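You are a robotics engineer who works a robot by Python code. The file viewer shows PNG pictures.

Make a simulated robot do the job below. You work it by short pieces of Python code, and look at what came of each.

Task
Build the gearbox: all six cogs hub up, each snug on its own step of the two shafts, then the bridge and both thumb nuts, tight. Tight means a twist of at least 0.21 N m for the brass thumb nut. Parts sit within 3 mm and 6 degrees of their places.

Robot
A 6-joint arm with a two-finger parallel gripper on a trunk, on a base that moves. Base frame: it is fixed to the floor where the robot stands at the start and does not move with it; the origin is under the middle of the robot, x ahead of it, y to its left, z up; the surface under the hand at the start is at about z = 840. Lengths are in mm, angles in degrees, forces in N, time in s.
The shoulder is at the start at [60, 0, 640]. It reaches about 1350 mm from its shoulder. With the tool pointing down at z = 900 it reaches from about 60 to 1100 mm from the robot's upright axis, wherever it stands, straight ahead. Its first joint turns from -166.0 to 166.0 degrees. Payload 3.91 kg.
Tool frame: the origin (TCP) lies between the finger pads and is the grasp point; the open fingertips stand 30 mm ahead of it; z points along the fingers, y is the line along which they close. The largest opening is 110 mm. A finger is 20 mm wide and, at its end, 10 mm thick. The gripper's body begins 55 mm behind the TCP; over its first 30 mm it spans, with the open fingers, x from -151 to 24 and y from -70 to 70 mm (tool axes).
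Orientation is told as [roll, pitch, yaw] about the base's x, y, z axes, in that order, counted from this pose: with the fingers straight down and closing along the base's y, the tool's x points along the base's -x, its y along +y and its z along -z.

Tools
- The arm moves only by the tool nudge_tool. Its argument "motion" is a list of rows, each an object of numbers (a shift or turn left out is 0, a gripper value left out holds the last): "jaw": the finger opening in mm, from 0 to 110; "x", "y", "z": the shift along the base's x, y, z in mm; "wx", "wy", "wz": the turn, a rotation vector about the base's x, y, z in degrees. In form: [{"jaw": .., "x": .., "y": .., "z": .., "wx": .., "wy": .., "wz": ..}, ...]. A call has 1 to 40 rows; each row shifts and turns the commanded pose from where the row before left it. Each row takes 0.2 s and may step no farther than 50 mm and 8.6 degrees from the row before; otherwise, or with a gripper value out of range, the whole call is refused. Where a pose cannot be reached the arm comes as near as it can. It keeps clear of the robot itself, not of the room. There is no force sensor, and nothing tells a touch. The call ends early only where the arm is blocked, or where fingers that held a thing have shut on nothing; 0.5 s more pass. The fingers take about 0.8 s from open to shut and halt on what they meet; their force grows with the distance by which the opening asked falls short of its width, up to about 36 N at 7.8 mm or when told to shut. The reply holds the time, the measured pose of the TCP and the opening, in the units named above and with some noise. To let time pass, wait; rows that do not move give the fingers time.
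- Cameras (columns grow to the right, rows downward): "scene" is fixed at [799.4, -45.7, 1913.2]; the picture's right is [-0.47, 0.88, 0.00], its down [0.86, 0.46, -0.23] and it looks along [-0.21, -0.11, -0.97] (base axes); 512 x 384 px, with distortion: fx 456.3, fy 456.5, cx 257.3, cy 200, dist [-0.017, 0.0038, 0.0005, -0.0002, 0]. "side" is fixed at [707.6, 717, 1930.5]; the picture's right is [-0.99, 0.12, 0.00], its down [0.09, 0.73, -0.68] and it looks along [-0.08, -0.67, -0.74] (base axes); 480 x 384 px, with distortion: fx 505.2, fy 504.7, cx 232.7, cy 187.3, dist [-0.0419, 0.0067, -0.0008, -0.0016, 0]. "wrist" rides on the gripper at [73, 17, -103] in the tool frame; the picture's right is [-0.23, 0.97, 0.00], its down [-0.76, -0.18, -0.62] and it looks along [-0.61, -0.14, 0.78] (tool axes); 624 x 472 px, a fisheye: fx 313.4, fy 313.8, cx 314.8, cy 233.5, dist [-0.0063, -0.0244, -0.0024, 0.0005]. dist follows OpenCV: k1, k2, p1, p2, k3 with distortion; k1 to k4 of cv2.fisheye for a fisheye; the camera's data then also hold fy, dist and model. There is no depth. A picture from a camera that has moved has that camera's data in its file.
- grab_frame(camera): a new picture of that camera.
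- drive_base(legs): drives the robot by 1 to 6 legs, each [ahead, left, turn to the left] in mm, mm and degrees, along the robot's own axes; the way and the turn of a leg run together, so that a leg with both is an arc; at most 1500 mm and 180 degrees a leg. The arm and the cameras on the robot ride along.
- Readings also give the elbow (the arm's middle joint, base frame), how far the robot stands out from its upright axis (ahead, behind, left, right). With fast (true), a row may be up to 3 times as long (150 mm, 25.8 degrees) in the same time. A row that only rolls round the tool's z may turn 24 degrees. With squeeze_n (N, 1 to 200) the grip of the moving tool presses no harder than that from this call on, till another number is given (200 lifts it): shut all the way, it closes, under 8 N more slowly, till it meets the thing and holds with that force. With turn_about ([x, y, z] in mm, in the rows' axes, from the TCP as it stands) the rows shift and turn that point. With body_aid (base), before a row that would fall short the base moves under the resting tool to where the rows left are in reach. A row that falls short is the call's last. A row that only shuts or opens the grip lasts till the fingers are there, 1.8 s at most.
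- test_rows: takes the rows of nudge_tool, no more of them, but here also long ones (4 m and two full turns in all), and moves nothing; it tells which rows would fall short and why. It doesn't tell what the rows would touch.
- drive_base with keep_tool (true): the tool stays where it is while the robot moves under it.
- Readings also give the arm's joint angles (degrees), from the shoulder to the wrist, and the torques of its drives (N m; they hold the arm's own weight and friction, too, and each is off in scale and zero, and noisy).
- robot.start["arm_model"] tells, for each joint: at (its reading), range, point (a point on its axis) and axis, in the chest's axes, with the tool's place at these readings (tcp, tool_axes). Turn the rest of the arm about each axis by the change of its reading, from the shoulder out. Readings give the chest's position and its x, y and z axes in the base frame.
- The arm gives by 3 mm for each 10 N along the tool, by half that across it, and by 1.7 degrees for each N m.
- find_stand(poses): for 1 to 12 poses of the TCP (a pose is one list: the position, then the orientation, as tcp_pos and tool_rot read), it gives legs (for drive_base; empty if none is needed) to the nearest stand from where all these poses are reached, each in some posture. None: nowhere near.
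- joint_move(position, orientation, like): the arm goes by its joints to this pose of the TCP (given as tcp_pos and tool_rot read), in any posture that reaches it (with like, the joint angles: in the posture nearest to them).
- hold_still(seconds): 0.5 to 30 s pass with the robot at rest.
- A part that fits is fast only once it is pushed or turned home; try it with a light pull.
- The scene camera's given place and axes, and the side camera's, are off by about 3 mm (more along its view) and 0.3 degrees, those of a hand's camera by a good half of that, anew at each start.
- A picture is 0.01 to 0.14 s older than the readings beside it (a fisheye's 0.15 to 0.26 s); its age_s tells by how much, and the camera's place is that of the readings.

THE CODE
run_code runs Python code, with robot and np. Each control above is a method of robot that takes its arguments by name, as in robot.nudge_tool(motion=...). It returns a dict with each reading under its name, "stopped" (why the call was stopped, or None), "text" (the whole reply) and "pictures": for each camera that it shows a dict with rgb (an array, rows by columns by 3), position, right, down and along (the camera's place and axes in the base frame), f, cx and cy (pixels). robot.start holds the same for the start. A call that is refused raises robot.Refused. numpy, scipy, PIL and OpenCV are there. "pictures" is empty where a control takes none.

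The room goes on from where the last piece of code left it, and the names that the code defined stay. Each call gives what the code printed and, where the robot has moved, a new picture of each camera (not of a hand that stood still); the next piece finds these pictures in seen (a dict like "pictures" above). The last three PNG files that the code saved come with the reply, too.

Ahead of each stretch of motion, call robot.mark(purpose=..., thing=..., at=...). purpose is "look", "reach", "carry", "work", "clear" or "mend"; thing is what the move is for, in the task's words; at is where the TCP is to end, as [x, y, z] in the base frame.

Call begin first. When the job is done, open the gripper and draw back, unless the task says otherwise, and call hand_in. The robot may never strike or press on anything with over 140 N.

Request:
begin()

```text
The code runs in /workdir/runs/start0.
time: 0.0
tcp_pos: [472.6, -315.4, 1218.1]
tool_rot: [0.0, 0.1, -0.1]
grip_width: 110.1
joint angles: [37.5, -4.3, 0.0, 78.9, 0.0, 105.4, -37.5]
joint torques: [-1.35, -17.7, -0.57, -21.24, -0.12, -0.12, -0.12]
elbow: [60.1, 1.2, 1236.3]
robot x, y, heading: [3.8, 3.0, -0.1]
stands out: [626.0, 305.0, 305.0, 386.0]
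chest position: [61.3, -0.8, 639.5]
chest axes: [[1.0, 0.0, -0.0022], [0.0, 1.0, 0.001], [0.0022, -0.001, 1.0]]
at 0 s; pictures: scene, wrist, side
```

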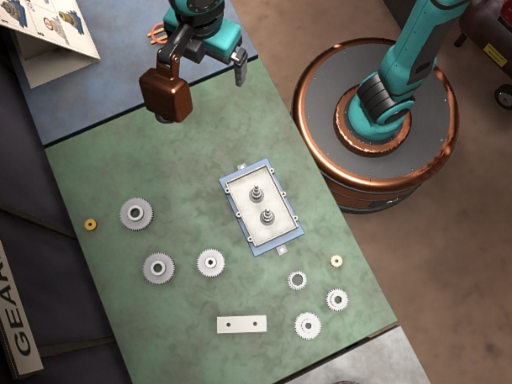

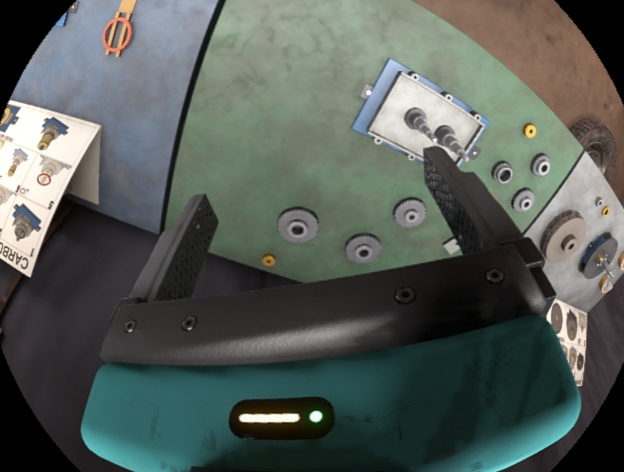

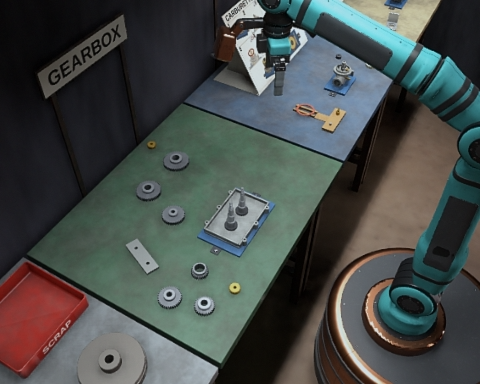

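```python
import cv2, os
from PIL import Image
s=robot.start
print(s.keys())
print(s['text'])
print(s['arm_model'])
for k,p in s['pictures'].items():
    print(k,{a:(b if a!='rgb' else b.shape) for a,b in p.items()})
print(os.listdir('.'))
def crop(p,x0,y0,x1,y1,sc,name):
    im=Image.fromarray(p['rgb'] if isinstance(p,dict) else p).crop((x0,y0,x1,y1)).resize((int((x1-x0)*sc),int((y1-y0)*sc)),Image.BICUBIC); im.save(name)
P0=s['pictures']
crop(P0['scene'],70,140,370,360,4,'a.png')
crop(P0['side'],110,130,290,330,5,'b.png')
crop(P0['wrist'],250,50,570,280,4,'c.png')
```

```text
dict_keys(['stopped', 'text', 'time', 'tcp_pos', 'tool_rot', 'grip_width', 'joint angles', 'joint torques', 'elbow', 'robot x, y, heading', 'stands out', 'chest position', 'chest axes', 'pictures', 'arm_model'])
time: 0.0
tcp_pos: [472.6, -315.4, 1218.1]
tool_rot: [0.0, 0.1, -0.1]
grip_width: 110.1
joint angles: [37.5, -4.3, 0.0, 78.9, 0.0, 105.4, -37.5]
joint torques: [-1.35, -17.7, -0.57, -21.24, -0.12, -0.12, -0.12]
elbow: [60.1, 1.2, 1236.3]
robot x, y, heading: [3.8, 3.0, -0.1]
stands out: [626.0, 305.0, 305.0, 386.0]
chest position: [61.3, -0.8, 639.5]
chest axes: [[1.0, 0.0, -0.0022], [0.0, 1.0, 0.001], [0.0022, -0.001, 1.0]]
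{'at': [37.5, -4.33, 0.0, 78.87, 0.04, 105.4, -37.49], 'range': [[-164.0, 164.0], [-84.0, 118.0], [0.0, 0.0], [2.0, 147.0], [-164.0, 164.0], [-115.0, 115.0], [-172.0, 172.0]], 'point': [[-1.1, 0.5, -149.3], [-1.4, 0.6, 0.7], [-12.5, 9.0, 178.0], [-1.7, 0.4, 595.3], [122.2, -94.8, 686.9], [406.5, -313.0, 786.9], [406.8, -313.1, 716.9]], 'axis': [[0.0022, -0.001, -1.0], [0.6088, 0.7933, 0.0006], [0.0, 0.0, 0.0], [0.6088, 0.7933, 0.0006], [0.764, -0.5865, 0.2688], [0.6086, 0.7934, 0.0012], [0.0034, -0.0011, -1.0]], 'slides': [False, False, False, False, False, False, False], 'tcp': [407.2, -313.2, 581.9], 'tool_axes': [[-1.0, 0.0, -0.0034], [0.0, 1.0, -0.0011], [0.0034, -0.0011, -1.0]]}
scene {'position': array([ 799.4,  -45.7, 1913.2]), 'right': array([-0.4682,  0.8836,  0.    ]), 'down': array([ 0.8595,  0.4554, -0.2322]), 'along': array([-0.2052, -0.1087, -0.9727]), 'f': 456.3, 'cx': 257.3, 'cy': 200.0, 'fy': 456.5, 'dist': array([-0.017 ,  0.0038,  0.0005, -0.0002,  0.    ]), 'model': 'radial', 'age_s': 0.091, 'rgb': (384, 512, 3)}
wrist {'position': array([ 400.7, -298.7, 1321.1]), 'right': array([2.252e-01, 9.743e-01, 5.000e-04]), 'down': array([ 0.7625, -0.1765,  0.6224]), 'along': array([ 0.6065, -0.1397, -0.7827]), 'f': 313.4, 'cx': 314.8, 'cy': 233.5, 'fy': 313.8, 'dist': array([-0.0063, -0.0244, -0.0024,  0.0005]), 'model': 'fisheye', 'age_s': 0.231, 'rgb': (472, 624, 3)}
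side {'position': array([ 707.6,  717. , 1930.5]), 'right': array([-0.9924,  0.1232,  0.    ]), 'down': array([ 0.0906,  0.7296, -0.6778]), 'along': array([-0.0835, -0.6726, -0.7353]), 'f': 505.2, 'cx': 232.7, 'cy': 187.3, 'fy': 504.7, 'dist': array([-0.0419,  0.0067, -0.0008, -0.0016,  0.    ]), 'model': 'radial', 'age_s': 0.089, 'rgb': (384, 480, 3)}
['now.json', '.link', '.new', '.mark', '.shown', 'printed.txt', 'pics']
at 0 s; pictures: a.png, b.png, c.png
```

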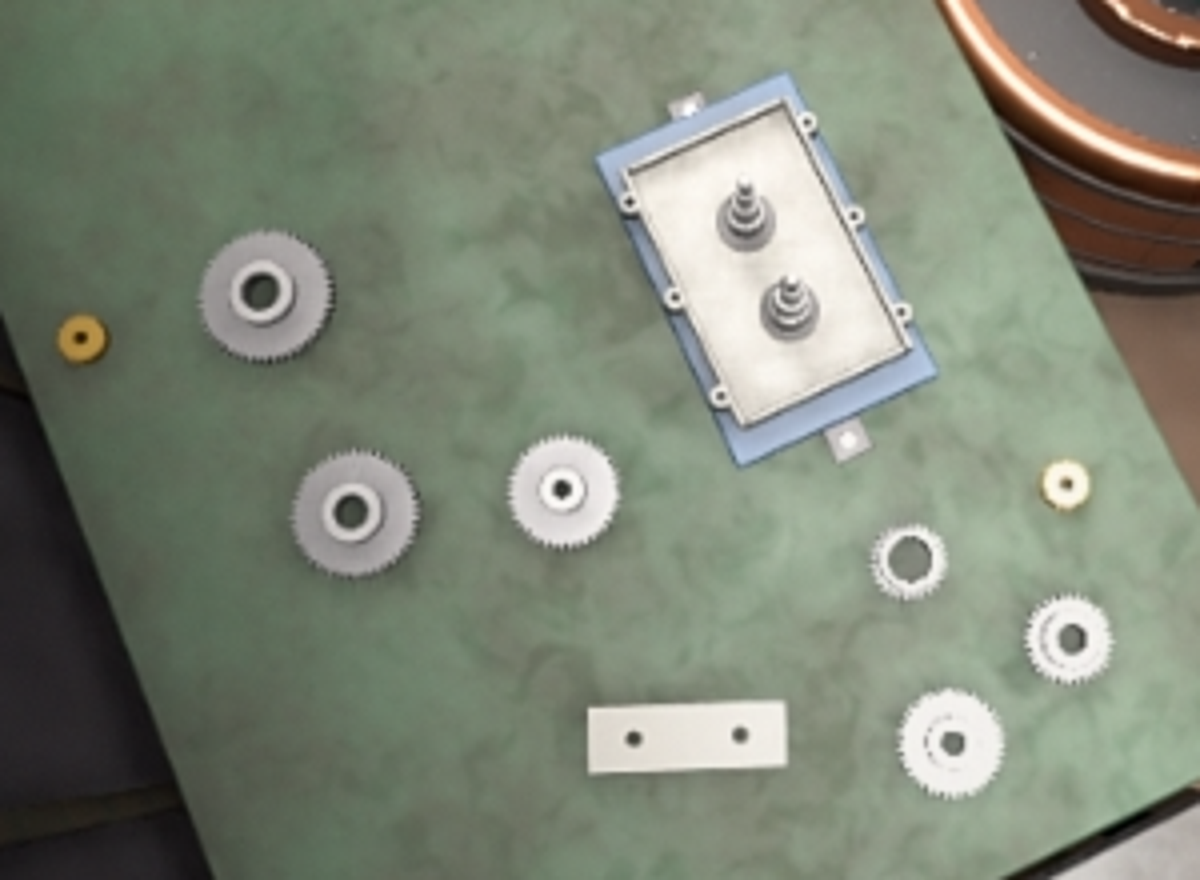

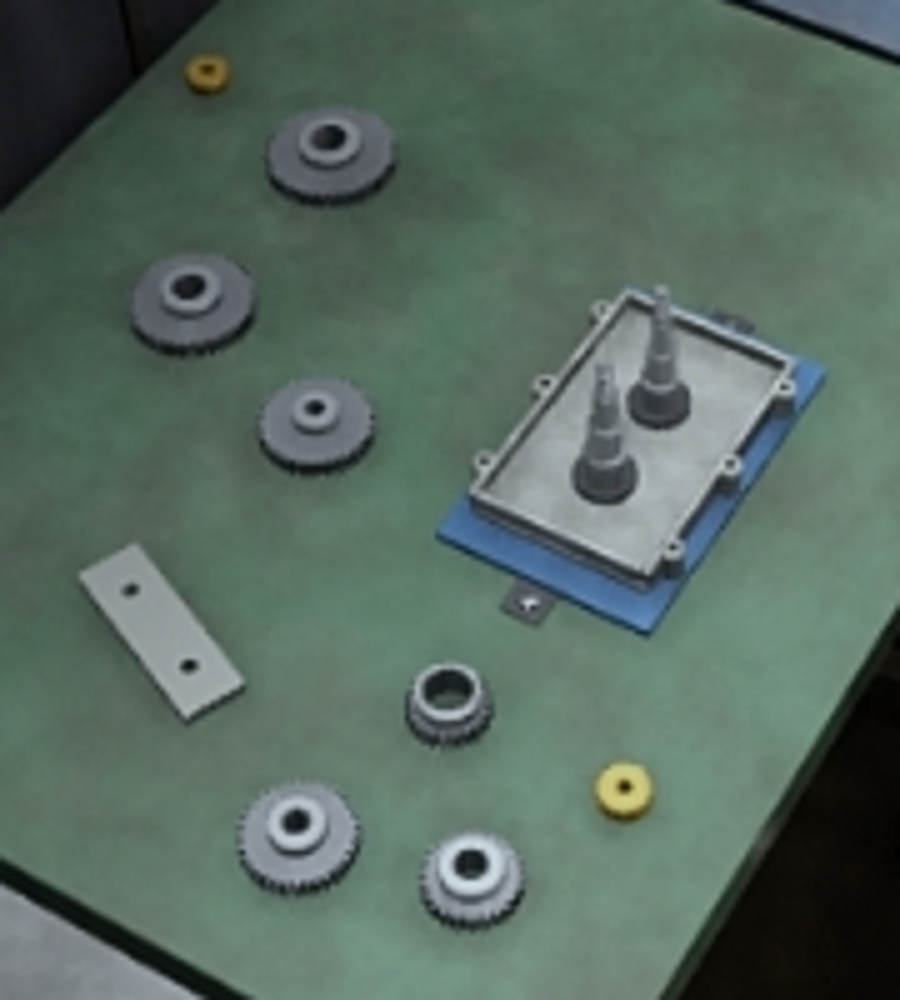

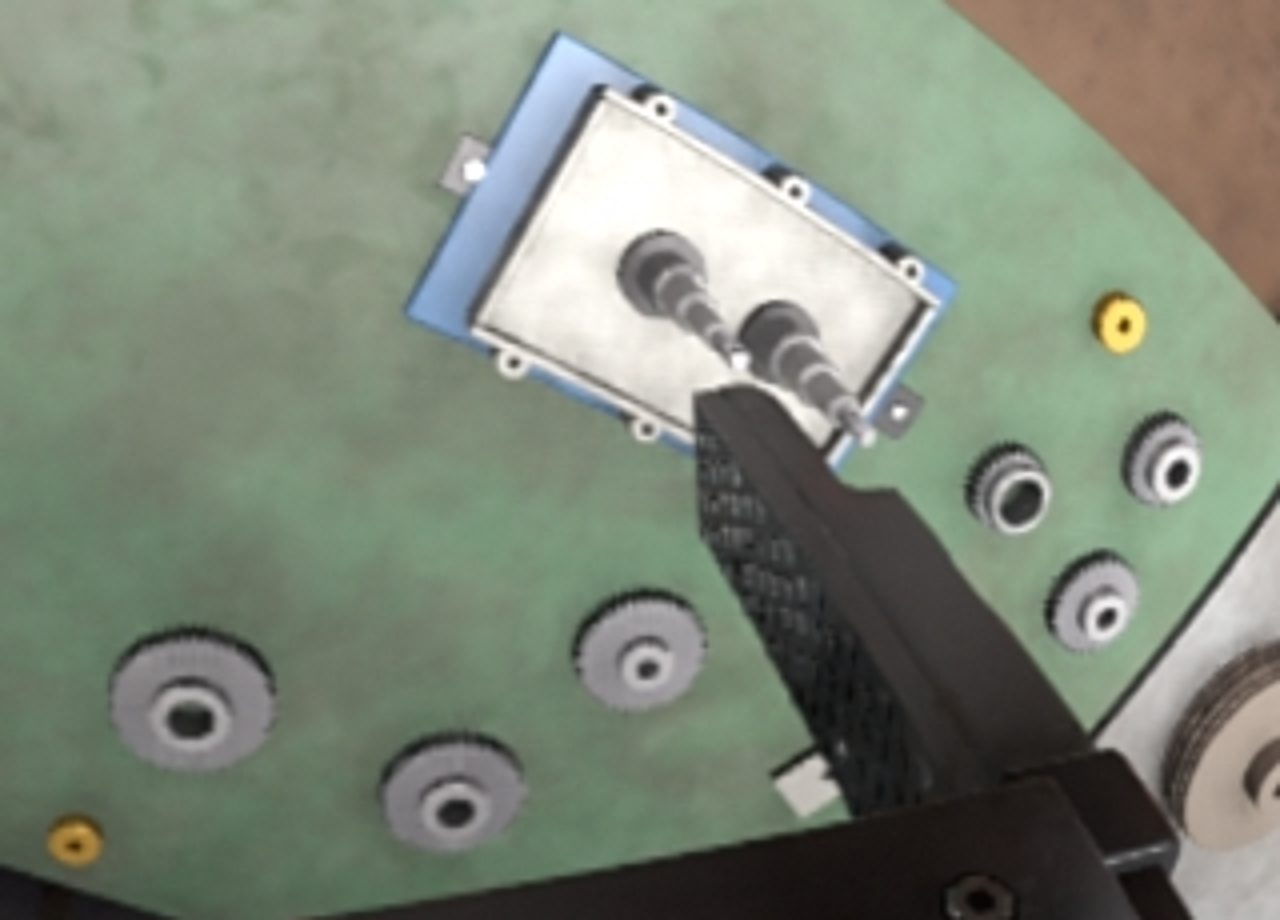

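```python
from scipy.optimize import least_squares
from scipy.spatial.transform import Rotation as Rot
def camR(p):
    R=np.array([p['right'],p['down'],p['along']],float)
    u,_,vt=np.linalg.svd(R); return u@vt
def proj(p,X):
    X=np.atleast_2d(np.array(X,float)); c=(X-p['position'])@camR(p).T
    d=p['dist']
    if p['model']=='fisheye':
        r=np.hypot(c[:,0],c[:,1]); th=np.arctan2(r,c[:,2])
        td=th*(1+d[0]*th**2+d[1]*th**4+d[2]*th**6+d[3]*th**8)
        x=c[:,0]/np.maximum(r,1e-9)*td; y=c[:,1]/np.maximum(r,1e-9)*td
    else:
        a=c[:,0]/c[:,2]; b=c[:,1]/c[:,2]; r2=a*a+b*b
        k=1+d[0]*r2+d[1]*r2**2+d[4]*r2**3
        x=a*k+2*d[2]*a*b+d[3]*(r2+2*a*a); y=b*k+d[2]*(r2+2*b*b)+2*d[3]*a*b
    return np.stack([p['f']*x+p['cx'],p['fy']*y+p['cy']],1)
def rays(p,uv):
    uv=np.atleast_2d(np.array(uv,float)); d=p['dist']
    x=(uv[:,0]-p['cx'])/p['f']; y=(uv[:,1]-p['cy'])/p['fy']
    if p['model']=='fisheye':
        td=np.hypot(x,y); th=td.copy()
        for i in range(30):
            f=th*(1+d[0]*th**2+d[1]*th**4+d[2]*th**6+d[3]*th**8)-td
            g=1+3*d[0]*th**2+5*d[1]*th**4+7*d[2]*th**6+9*d[3]*th**8
            th-=f/g
        c=np.stack([np.sin(th)*x/np.maximum(td,1e-9),np.sin(th)*y/np.maximum(td,1e-9),np.cos(th)],1)
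    else:
        K=np.array([[p['f'],0,p['cx']],[0,p['fy'],p['cy']],[0,0,1]])
        q=cv2.undistortPoints(uv.reshape(-1,1,2),K,np.array(d)).reshape(-1,2)
        c=np.c_[q,np.ones(len(q))]; c/=np.linalg.norm(c,axis=1)[:,None]
    return c@camR(p)
def onz(p,uv,z):
    r=rays(p,uv); t=(z-p['position'][2])/r[:,2]
    return p['position']+r*t[:,None]
def tri(*obs):
    A=np.zeros((3,3)); b=np.zeros(3); L=[]
    for p,uv in obs:
        r=rays(p,uv)[0]; M=np.eye(3)-np.outer(r,r); A+=M; b+=M@p['position']; L.append((M,p['position']))
    X=np.linalg.solve(A,b)
    return X,[round(float(np.linalg.norm(M@(X-o))),2) for M,o in L]
def grab(cam,n=1):
    ps=[robot.grab_frame(camera=cam)['pictures'][cam] for i in range(n)]
    p=dict(ps[-1]); p['f32']=np.mean([q['rgb'].astype(np.float32) for q in ps],0)
    p['rgb']=np.clip(p['f32']+.5,0,255).astype(np.uint8)
    for k in ['position','right','down','along']: p[k]=np.mean([q[k] for q in ps],0)
    p['all']=ps
    return p
np.set_printoptions(precision=2,suppress=True,linewidth=150)
r=robot.grab_frame(camera='wrist'); print(r['text'])
A0={c:grab(c,6) for c in ['scene','side','wrist']}
print([q['position'] for q in A0['wrist']['all']])
crop(A0['scene'],205,145,315,260,9,'a.png')
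crop(A0['side'],190,175,280,265,11,'b.png')
crop(A0['wrist'],345,50,500,180,7,'c.png')
```

```text
taken
[array([ 400.7, -298.7, 1321.1]), array([ 400.7, -298.7, 1321.1]), array([ 400.7, -298.7, 1321.1]), array([ 400.7, -298.7, 1321.1]), array([ 400.7, -298.7, 1321.1]), array([ 400.7, -298.7, 1321.1])]
at 0 s; pictures: a.png, b.png, c.png
```

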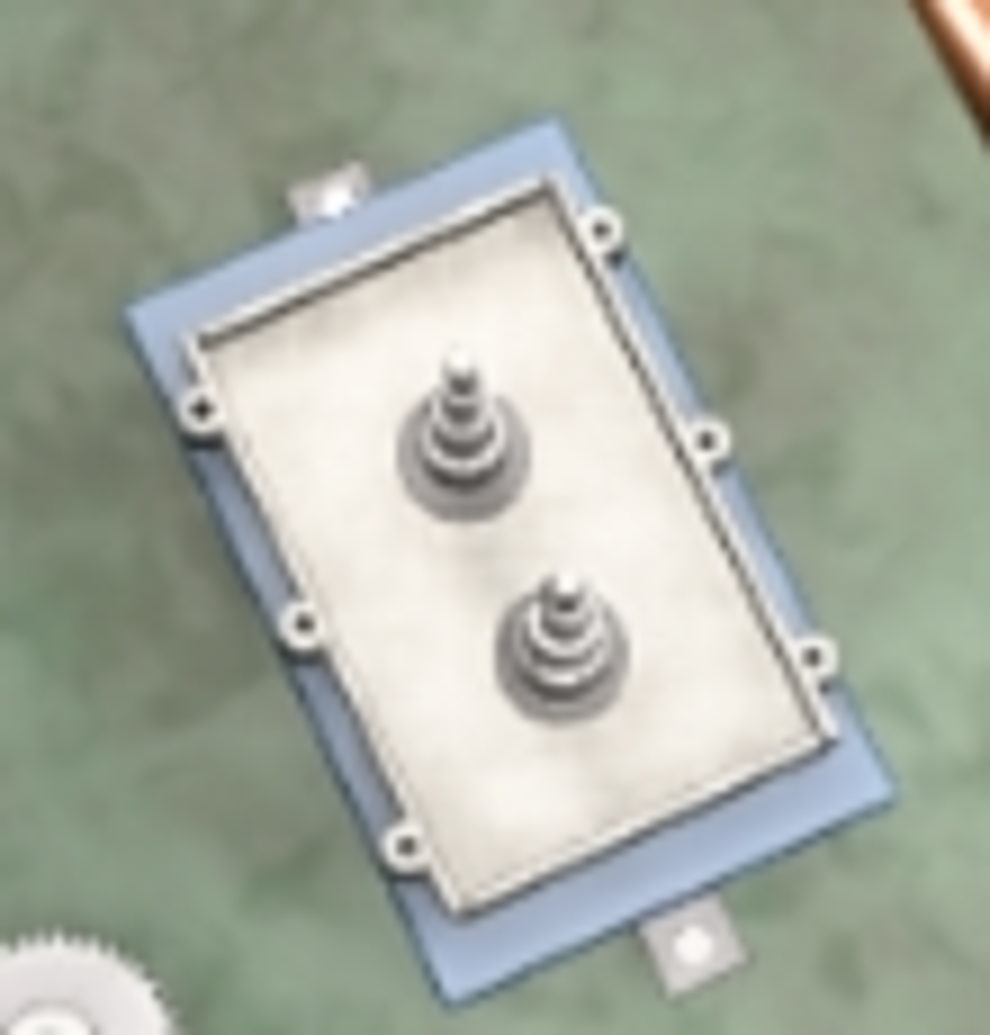

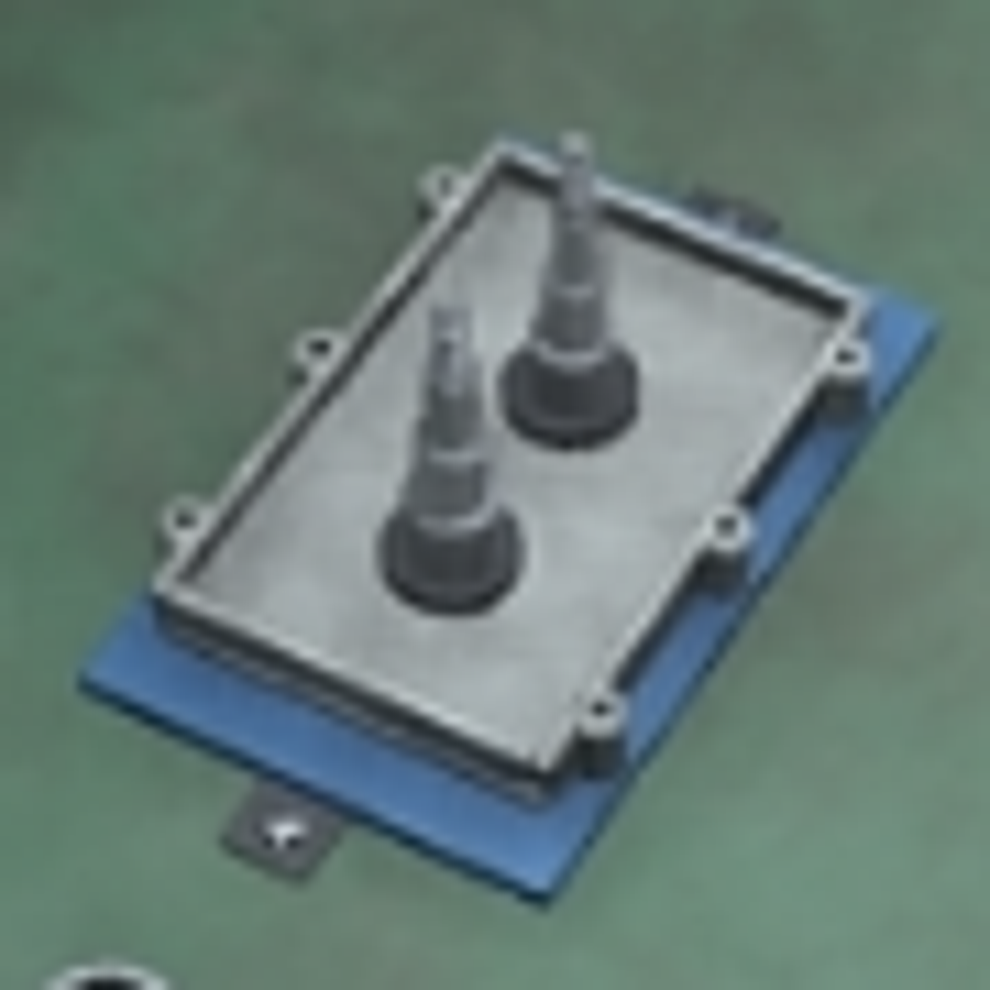

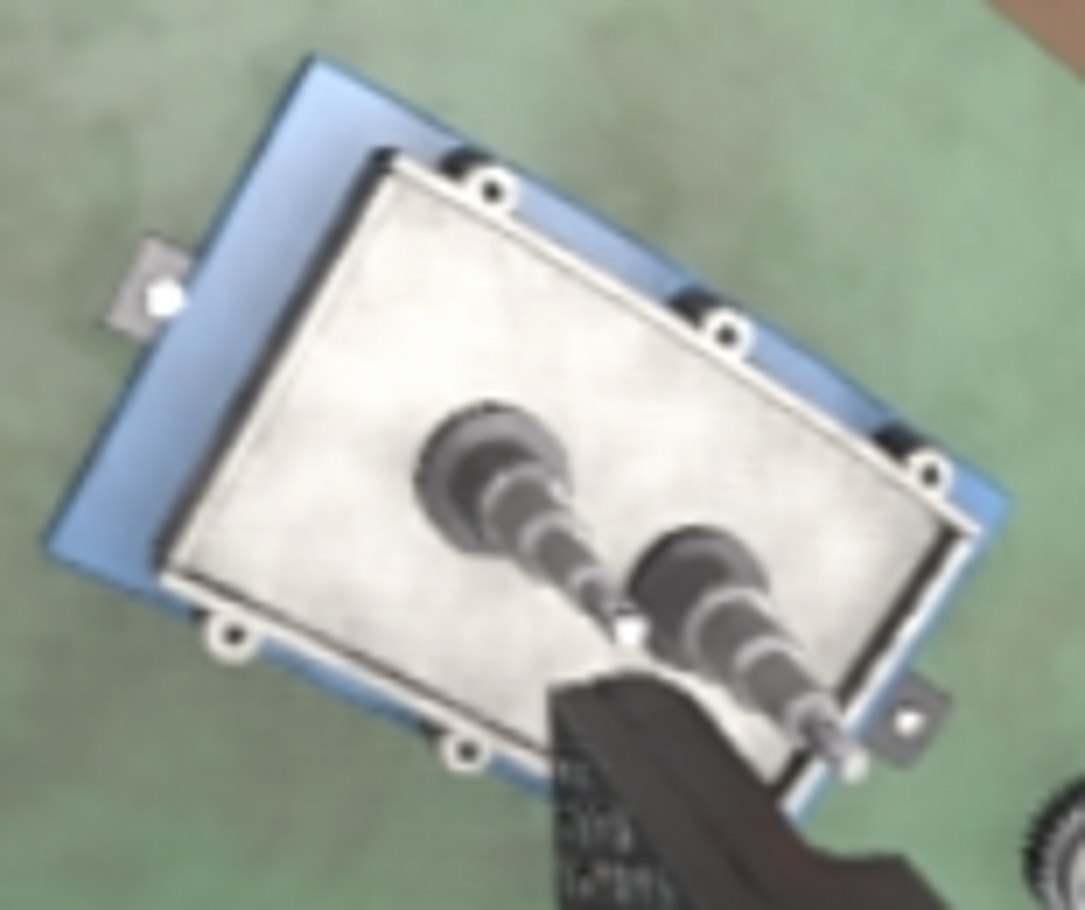

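```python
print([np.abs(A0[c]['all'][0]['rgb'].astype(int)-A0[c]['all'][1]['rgb']).mean() for c in A0])
def cp(x0,y0,sc): return lambda X,Y:(x0+X/sc-.5,y0+Y/sc-.5)
fs,fd,fw=cp(205,145,9),cp(190,175,11),cp(345,50,7)
S,D,W=A0['scene'],A0['side'],A0['wrist']
feat={'b1':((601,229),(846,356),(492,190)),'b2':((706,440),(727,526),(727,335)),'b3':((814,657),(601,709),(930,474)),
'b4':((202,409),(443,186),(234,635)),'b5':((303,624),(319,348),(467,750)),'b6':((406,846),(186,520),None),
'tipA':((459,358),(574,143),(629,629)),'tipB':((565,582),(449,312),(851,762)),'scr2':((693,944),(283,831),(907,720))}
for k,(a,b,c) in feat.items():
    o=[(S,fs(*a)),(D,fd(*b))]
    print(k,tri(*o), tri(*o,(W,fw(*c))) if c else '')
gs,gd,gw=cp(70,140,4),cp(110,130,5),cp(250,50,4)
f2={'nut1':((81,338),(208,69),(74,846)),'G1':((261,291),(329,137),(189,719)),'G2':((352,511),(189,287),(455,813)),'G3':((562,488),(315,408),(647,668)),
'G4':((910,559),(448,686),(1021,499)),'G5':((1072,638),(471,863),(1177,473)),'G6':((953,742),(297,821),(1106,617)),'nut2':((1067,484),(625,786),(1124,325)),'h1':((634,738),(131,589),None),'h2':((740,735),(189,665),None)}
for k,(a,b,c) in f2.items():
    o=[(S,gs(*a)),(D,gd(*b))]
    print(k,tri(*o), tri(*o,(W,gw(*c))) if c else '')
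crop(S,110,190,235,295,9,'a.png')
crop(S,275,248,360,345,10,'b.png')
crop(W,480,115,565,220,10,'c.png')
```

```text
[np.float64(0.7990858289930556), np.float64(0.8004430700231482), np.float64(3.567426526510213)]
b1 (array([ 502.2 , -166.48,  873.87]), [2.48, 2.48]) (array([ 500.96, -170.21,  867.71]), [4.01, 2.59, 2.23])
b2 (array([ 540.35, -115.7 ,  874.57]), [2.29, 2.29]) (array([ 539.35, -119.24,  868.13]), [4.02, 2.41, 2.31])
b3 (array([578.43, -64.82, 874.17]), [2.21, 2.21]) (array([577.77, -68.08, 867.73]), [4.07, 2.25, 2.43])
b4 (array([ 594.95, -235.93,  873.81]), [2.82, 2.82]) (array([ 594.12, -240.28,  867.52]), [4.25, 3.0, 2.38])
b5 (array([ 632.6 , -185.35,  873.6 ]), [2.45, 2.45]) (array([ 632.16, -189.26,  867.58]), [4.04, 2.5, 2.41])
b6 (array([ 670.74, -134.69,  873.16]), [2.16, 2.16]) 
tipA (array([ 570.91, -172.21,  955.58]), [2.69, 2.69]) (array([ 570.08, -175.38,  950.56]), [3.72, 2.85, 1.76])
tipB (array([ 607.16, -124.14,  953.84]), [2.26, 2.26]) (array([ 606.54, -127.16,  948.59]), [3.53, 2.44, 1.85])
scr2 (array([655.18, -58.83, 846.29]), [2.3, 2.3]) (array([655.2 , -61.53, 841.25]), [3.79, 2.05, 2.3])
nut1 (array([ 814.91, -485.45,  855.67]), [2.33, 2.33]) (array([ 815.1 , -491.61,  849.46]), [3.84, 2.73, 2.87])
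G1 (array([ 741.67, -402.29,  867.11]), [2.4, 2.4]) (array([ 741.31, -408.87,  859.27]), [4.18, 3.07, 2.77])
G2 (array([ 827.1 , -290.05,  864.75]), [2.72, 2.72]) (array([ 827.74, -294.9 ,  858.89]), [4.41, 2.72, 3.01])
G3 (array([ 759.31, -190.5 ,  864.57]), [2.57, 2.57]) (array([ 759.58, -194.29,  858.91]), [4.04, 2.58, 2.42])
G4 (array([701.67,   3.3 , 869.02]), [1.93, 1.93]) (array([701.16,  -0.01, 860.33]), [4.12, 2.99, 2.4])
G5 (array([698.41, 103.44, 867.5 ]), [2.26, 2.26]) (array([698.47, 100.9 , 860.03]), [4.45, 2.45, 2.7])
G6 (array([779.74,  69.71, 865.95]), [2.01, 2.01]) (array([780.35,  67.17, 859.54]), [4.03, 2.03, 2.57])
nut2 (array([620.19,  64.62, 857.82]), [1.98, 1.98]) (array([619.74,  61.78, 850.17]), [4.37, 2.19, 2.76])
h1 (array([861.46, -88.12, 852.65]), [2.11, 2.11]) 
h2 (array([831.95, -36.31, 852.8 ]), [1.92, 1.92])
at 0 s; pictures: a.png, b.png, c.png
```

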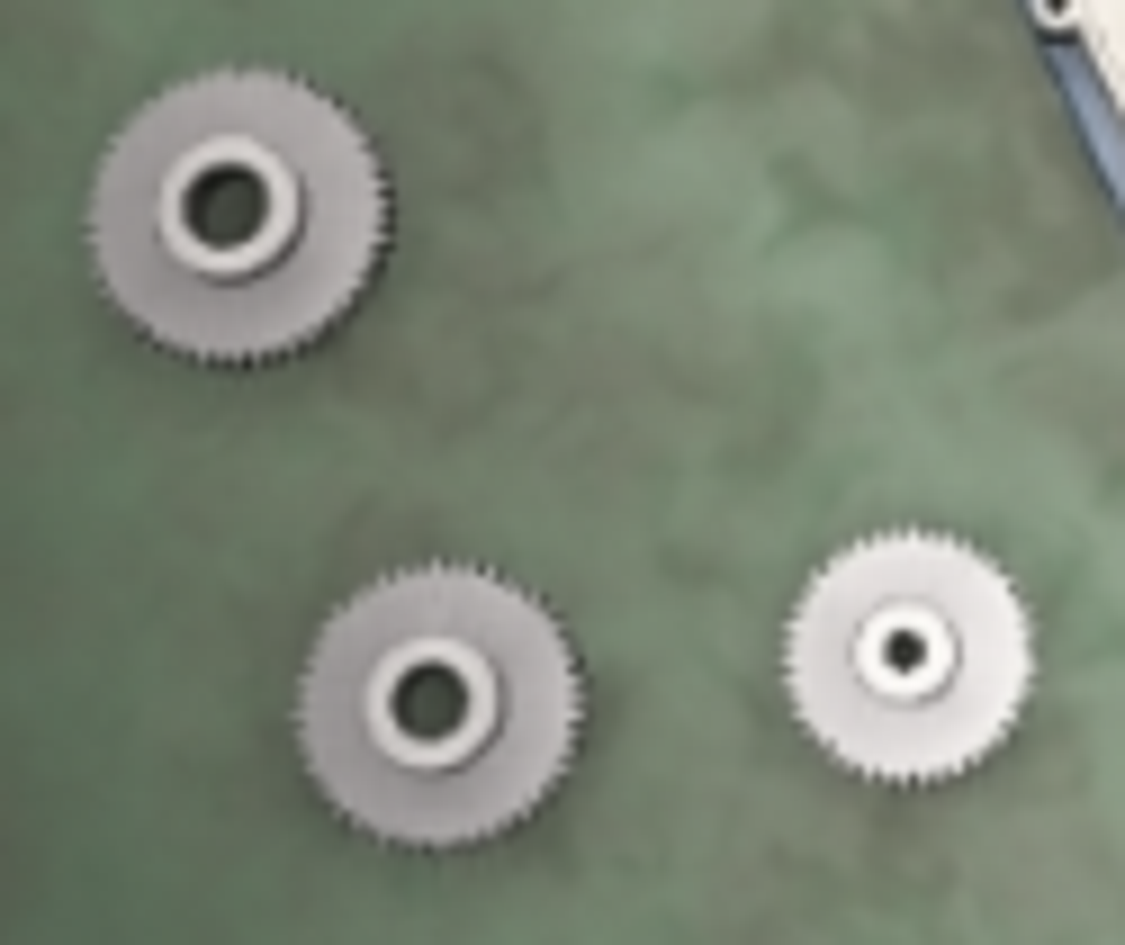

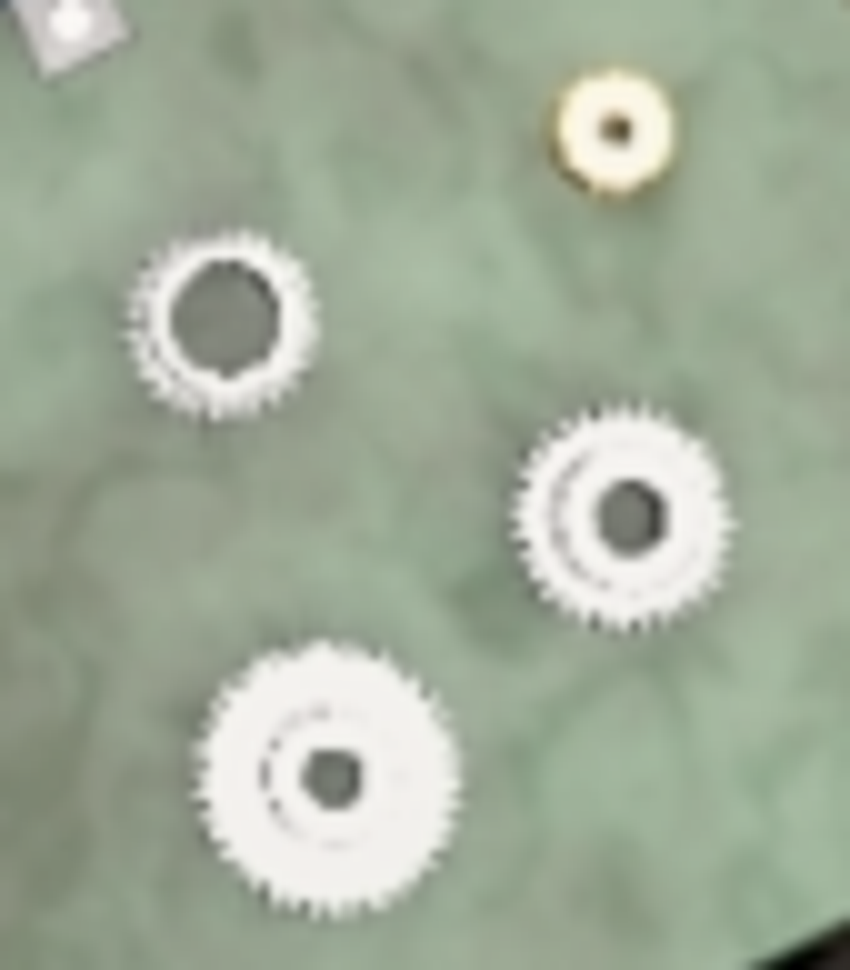

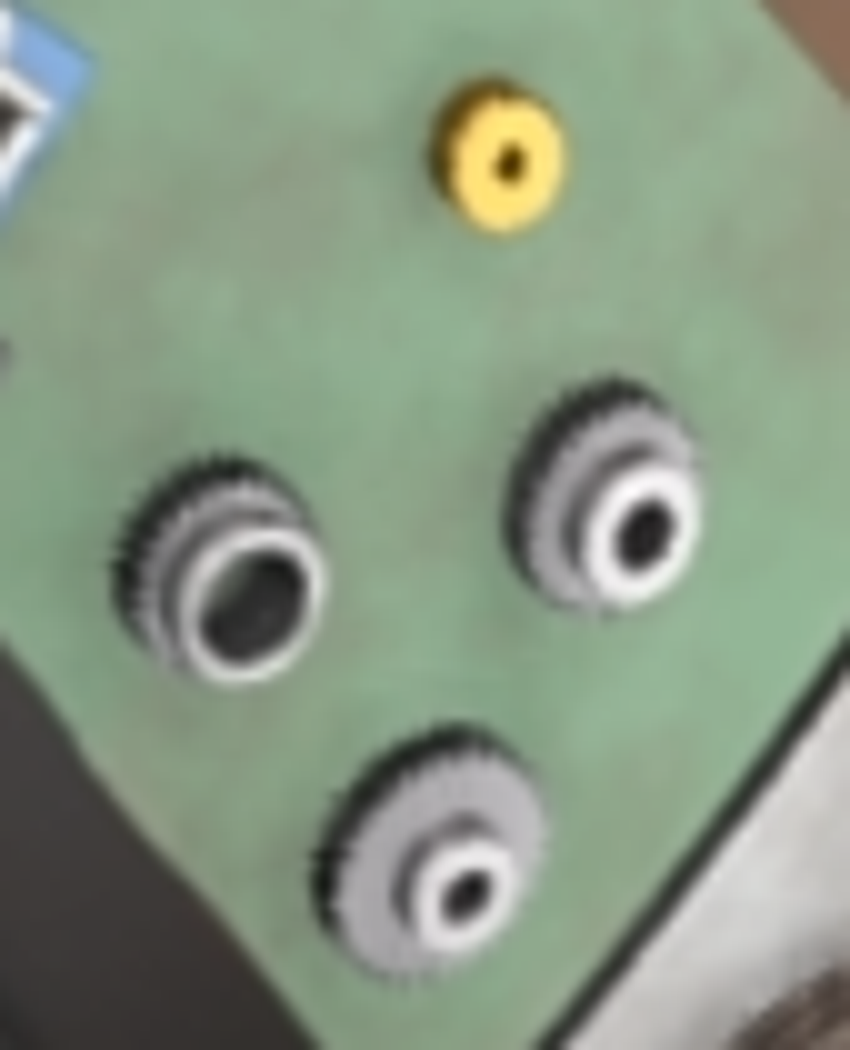

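```python
print({k:v for k,v in r.items() if k!='pictures'})
obs={}
for k,(a,b,c) in feat.items(): obs[k]=[fs(*a),fd(*b),fw(*c) if c else None]
for k,(a,b,c) in f2.items(): obs[k]=[gs(*a),gd(*b),gw(*c) if c else None]
def adj(p,v):
    q=dict(p); R=camR(p); q['position']=p['position']+v[:3]@R
    R2=Rot.from_rotvec(np.radians(v[3:6])).as_matrix()@R
    q['right'],q['down'],q['along']=R2; return q
names=list(obs); cams=[S,D,W]
X0=np.array([tri(*[(c,u) for c,u in zip(cams,obs[k]) if u])[0] for k in names])
def res(v):
    cs=[adj(c,v[6*i:6*i+6]) for i,c in enumerate(cams)]; X=v[18:].reshape(-1,3); o=[]
    for k,x in zip(names,X):
        for c,u in zip(cs,obs[k]):
            if u: o+=list((proj(c,x)[0]-u)/.25)
    o+=list(v[:18]/np.array([3,3,5,.3,.3,.3]*2+[1.7,1.7,2.5,.17,.17,.17]))
    z=np.array([X[names.index('G%d'%i),2] for i in range(1,7)]); o+=list((z-z.mean())/.5)
    z=np.array([X[names.index('b%d'%i),2] for i in range(1,7)]); o+=list((z-z.mean())/.2)
    return np.array(o)
so=least_squares(res,np.r_[np.zeros(18),X0.ravel()]); print(so.cost,so.x[:18].reshape(3,6))
X1=dict(zip(names,so.x[18:].reshape(-1,3)))
for k in X1: print(k,X1[k])
S1,D1,W1=[adj(c,so.x[6*i:6*i+6]) for i,c in enumerate(cams)]
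from scipy.ndimage import map_coordinates
def img(p): return p['f32'] if 'f32' in p else p['rgb'].astype(np.float32)
def ortho(p,c,half,sc):
    n=int(2*half*sc); g=(np.arange(n)+.5)/sc-half
    yy,xx=np.meshgrid(g,g)  # columns +y, rows +x
    uv=proj(p,np.c_[c[0]+xx.ravel(),c[1]+yy.ravel(),np.full(n*n,c[2])]).astype(np.float32)
    return np.clip(cv2.remap(img(p),uv[:,0].reshape(n,n),uv[:,1].reshape(n,n),cv2.INTER_CUBIC),0,255).astype(np.uint8)
ims=[ortho(S1,X1['G%d'%i],45,4) for i in range(1,7)]
Image.fromarray(np.vstack([np.hstack(ims[:3]),np.hstack(ims[3:])])).save('a.png')
def vert(p,c,z0,z1,half,sc):
    d=np.array(c[:2])-p['position'][:2]; d/=np.linalg.norm(d); t=np.array([d[1],-d[0]])
    a,z=np.meshgrid((np.arange(int(2*half*sc))+.5)/sc-half,z1-(np.arange(int((z1-z0)*sc))+.5)/sc)
    uv=proj(p,np.c_[c[0]+t[0]*a.ravel(),c[1]+t[1]*a.ravel(),z.ravel()]).astype(np.float32)
    return np.clip(cv2.remap(img(p),uv[:,0].reshape(a.shape),uv[:,1].reshape(a.shape),cv2.INTER_CUBIC),0,255).astype(np.uint8)
Image.fromarray(np.hstack([vert(c,X1[k],820,970,25,6) for c in (W1,D1) for k in ('tipA','tipB')])).save('b.png')
crop(D,200,0,330,110,8,'c.png')
```

```text
{'stopped': None, 'text': 'taken', 'taken': ''}
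12.547563754259732 [[ 0.76  0.32  1.49 -0.02  0.34 -0.12]
 [-0.15  0.28 -0.26 -0.09 -0.11 -0.08]
 [-0.31  0.2  -0.29  0.   -0.09 -0.02]]
b1 [ 500.98 -172.21  868.89]
b2 [ 539.37 -121.32  868.92]
b3 [577.75 -70.31 868.88]
b4 [ 593.88 -242.24  868.89]
b5 [ 631.97 -191.3   868.9 ]
b6 [ 670.31 -140.25  868.88]
tipA [ 569.77 -177.2   951.77]
tipB [ 606.26 -129.11  949.69]
scr2 [655.11 -63.81 842.71]
nut1 [ 814.59 -493.49  851.12]
G1 [ 740.77 -410.73  860.72]
G2 [ 827.09 -296.87  860.8 ]
G3 [ 759.08 -196.34  860.72]
G4 [700.9   -2.31 860.93]
G5 [698.36  98.35 860.85]
G6 [780.08  64.62 860.76]
nut2 [619.75  59.33 851.01]
h1 [861.9  -93.91 848.11]
h2 [832.38 -41.91 847.94]
at 0 s; pictures: a.png, b.png, c.png
```

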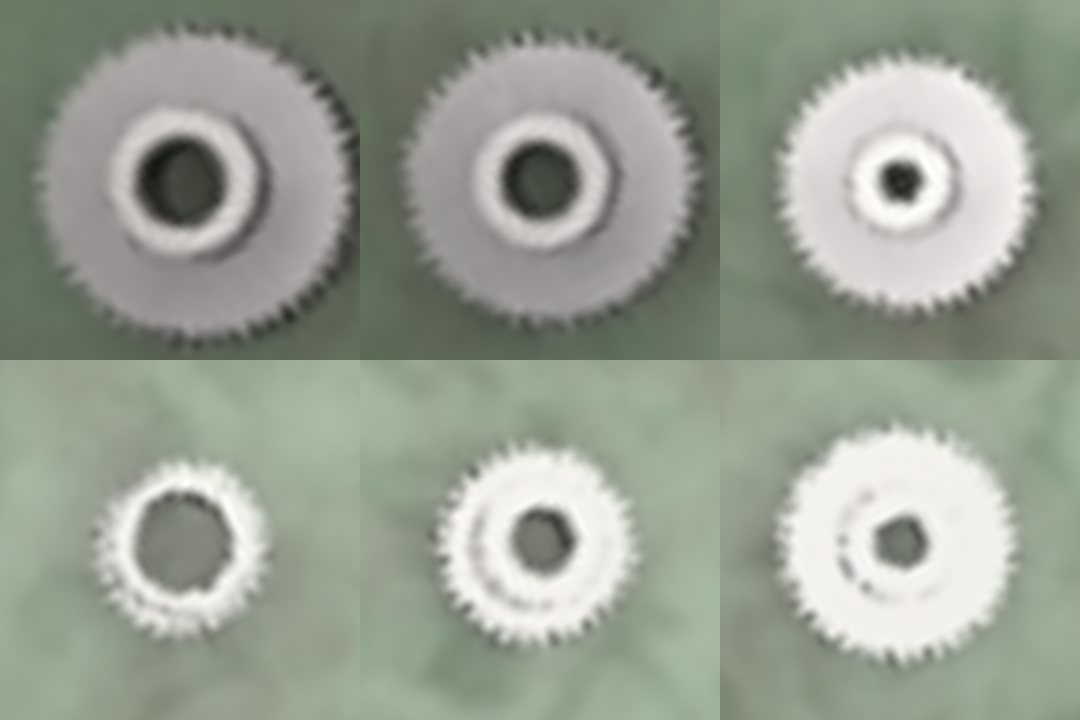

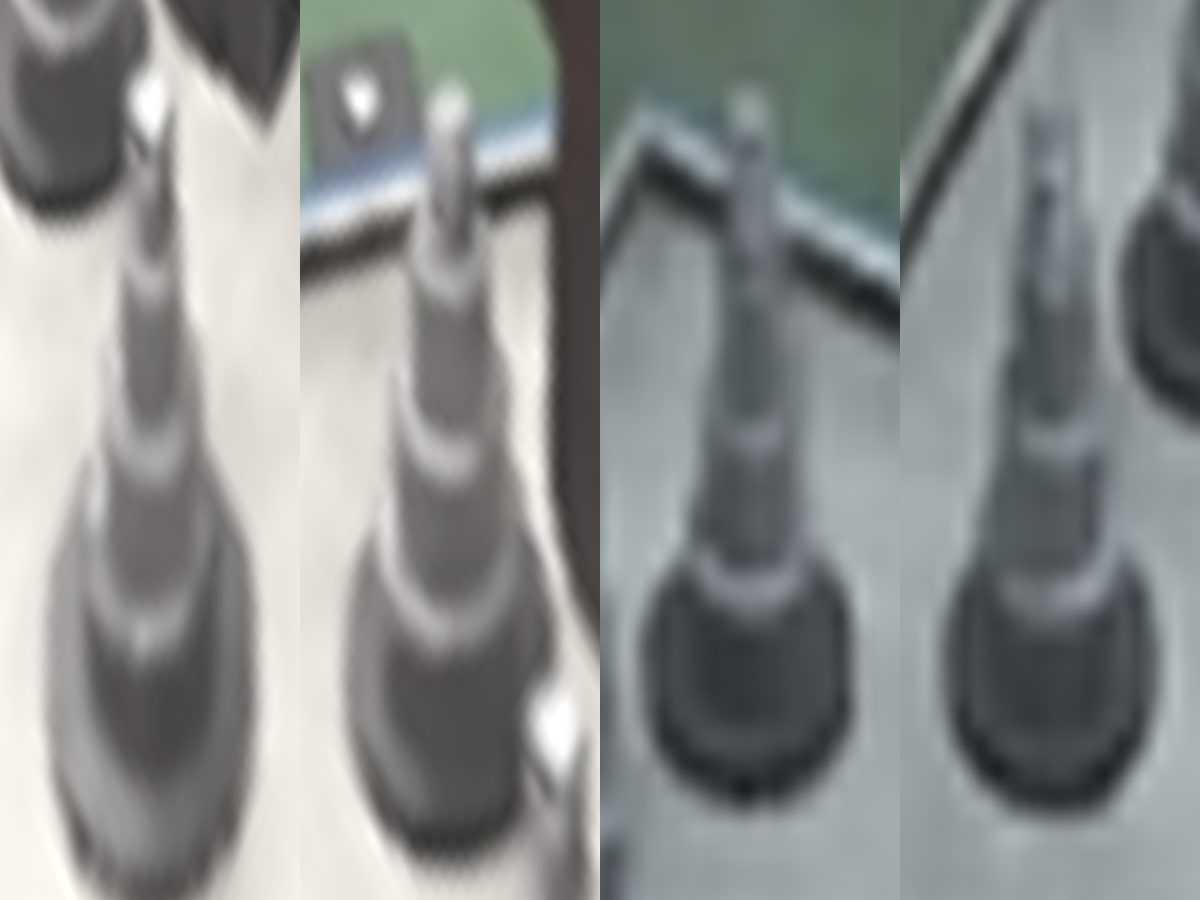

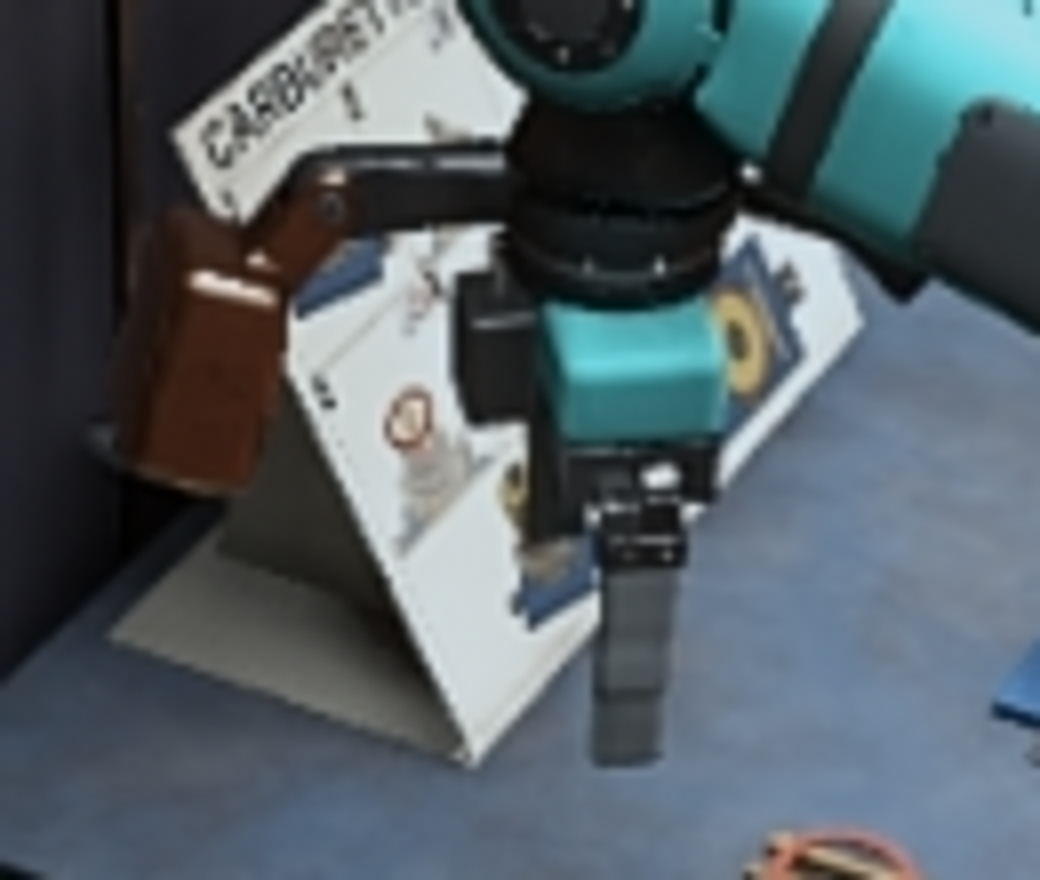

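```python
LOG=[]
cmd={'p':np.array(s['tcp_pos'],float),'yaw':0.0,'jaw':110.}
def show(r):
    print('t',r['time'],'tcp',r['tcp_pos'],'rot',r['tool_rot'],'w',r['grip_width'],'stop',r['stopped'],'| cmd',cmd['p'],round(cmd['yaw'],2))
    print('   q',r['joint angles'],'tau',r['joint torques'])
def send(rows,**kw):
    global last
    r=robot.nudge_tool(motion=rows,**kw)
    for w in rows:
        cmd['p']=cmd['p']+[w.get('x',0),w.get('y',0),w.get('z',0)]; cmd['yaw']+=w.get('wz',0); cmd['jaw']=w.get('jaw',cmd['jaw'])
    r['cmd']=dict(cmd); LOG.append(r); last=r; show(r); return r
def path_rows(pts,yaw=None,jaw=None,step=42,rnd=30,nmin=2,turn=(0,1)):
    P=[cmd['p']]+[np.array(q,float) for q in pts]; Q=[P[0]]
    for a,b,c in zip(P,P[1:],P[2:]):
        la,lc=np.linalg.norm(a-b),np.linalg.norm(c-b); k=min(rnd,la/2,lc/2)
        u,v=b+(a-b)/la*k,b+(c-b)/lc*k
        Q+=[(1-t)**2*u+2*t*(1-t)*b+t*t*v for t in np.linspace(0,1,12)]
    Q=np.array(Q+[P[-1]]); L=np.r_[0,np.cumsum(np.linalg.norm(np.diff(Q,axis=0),axis=1))]
    dy=0 if yaw is None else yaw-cmd['yaw']; n=nmin
    while True:
        v=np.minimum(np.minimum(np.arange(1,n+1),np.arange(n,0,-1)),3.); u=np.r_[0,np.cumsum(v)]/v.sum()
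        g=np.clip((u-turn[0])/(turn[1]-turn[0]),0,1)
        if np.diff(u).max()*L[-1]<=step and np.diff(g).max()*abs(dy)<=8.3: break
        n+=1
    X=np.stack([np.interp(u*L[-1],L,Q[:,i]) for i in range(3)],1); rows=[]
    for i in range(n):
        d=X[i+1]-X[i]; w={'x':float(d[0]),'y':float(d[1]),'z':float(d[2])}
        if dy: w['wz']=float(dy*(g[i+1]-g[i]))
        if jaw is not None and u[i+1]>turn[0]: w['jaw']=float(jaw)
        rows.append(w)
    return rows
def go(pts,purpose,thing,sq=None,**kw):
    robot.mark(purpose=purpose,thing=thing,at=[float(x) for x in pts[-1]])
    return send(path_rows(pts,**kw),**({'squeeze_n':sq} if sq else {}))
V={'start':W}; W['r']=s
def snap(name,n=6):
    p=grab('wrist',n); p['r']=last; del p['all']; V[name]=p; print(name,'cam',p['position'],np.round(p['along'],4).tolist()); return p
r=go([[740.8,-410.7,935]],'reach','largest cog',jaw=58)
print(r['text'])
p=snap('G1h'); crop(p,0,0,624,472,2,'a.png')
```

```text
t 3.8 tcp [740.2, -408.5, 937.3] rot [0.1, 0.1, -0.1] w 58.2 stop None | cmd [ 740.8 -410.7  935. ] 0.0
   q [31.1, 19.4, 0.0, 79.4, 0.1, 81.1, -31.1] tau [-2.02, -42.42, -0.43, -22.62, -0.16, -0.11, -0.1]
time: 3.8
tcp_pos: [740.2, -408.5, 937.3]
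tool_rot: [0.1, 0.1, -0.1]
grip_width: 58.2
joint angles: [31.1, 19.4, 0.0, 79.4, 0.1, 81.1, -31.1]
joint torques: [-2.02, -42.42, -0.43, -22.62, -0.16, -0.11, -0.1]
elbow: [262.2, -126.1, 1181.7]
joints allow a turn about the tool's z of: [200.0, -140.0]
robot x, y, heading: [3.8, 3.0, -0.1]
stands out: [892.0, 305.0, 305.0, 472.0]
chest position: [62.7, -1.4, 638.6]
chest axes: [[1.0, 0.0, -0.004], [0.0, 1.0, 0.0019], [0.004, -0.0019, 1.0]]
G1h cam [ 667.5 -392.  1040.1] [0.6038, -0.1391, -0.7849]
at 4 s; pictures: scene, wrist, side, a.png
```

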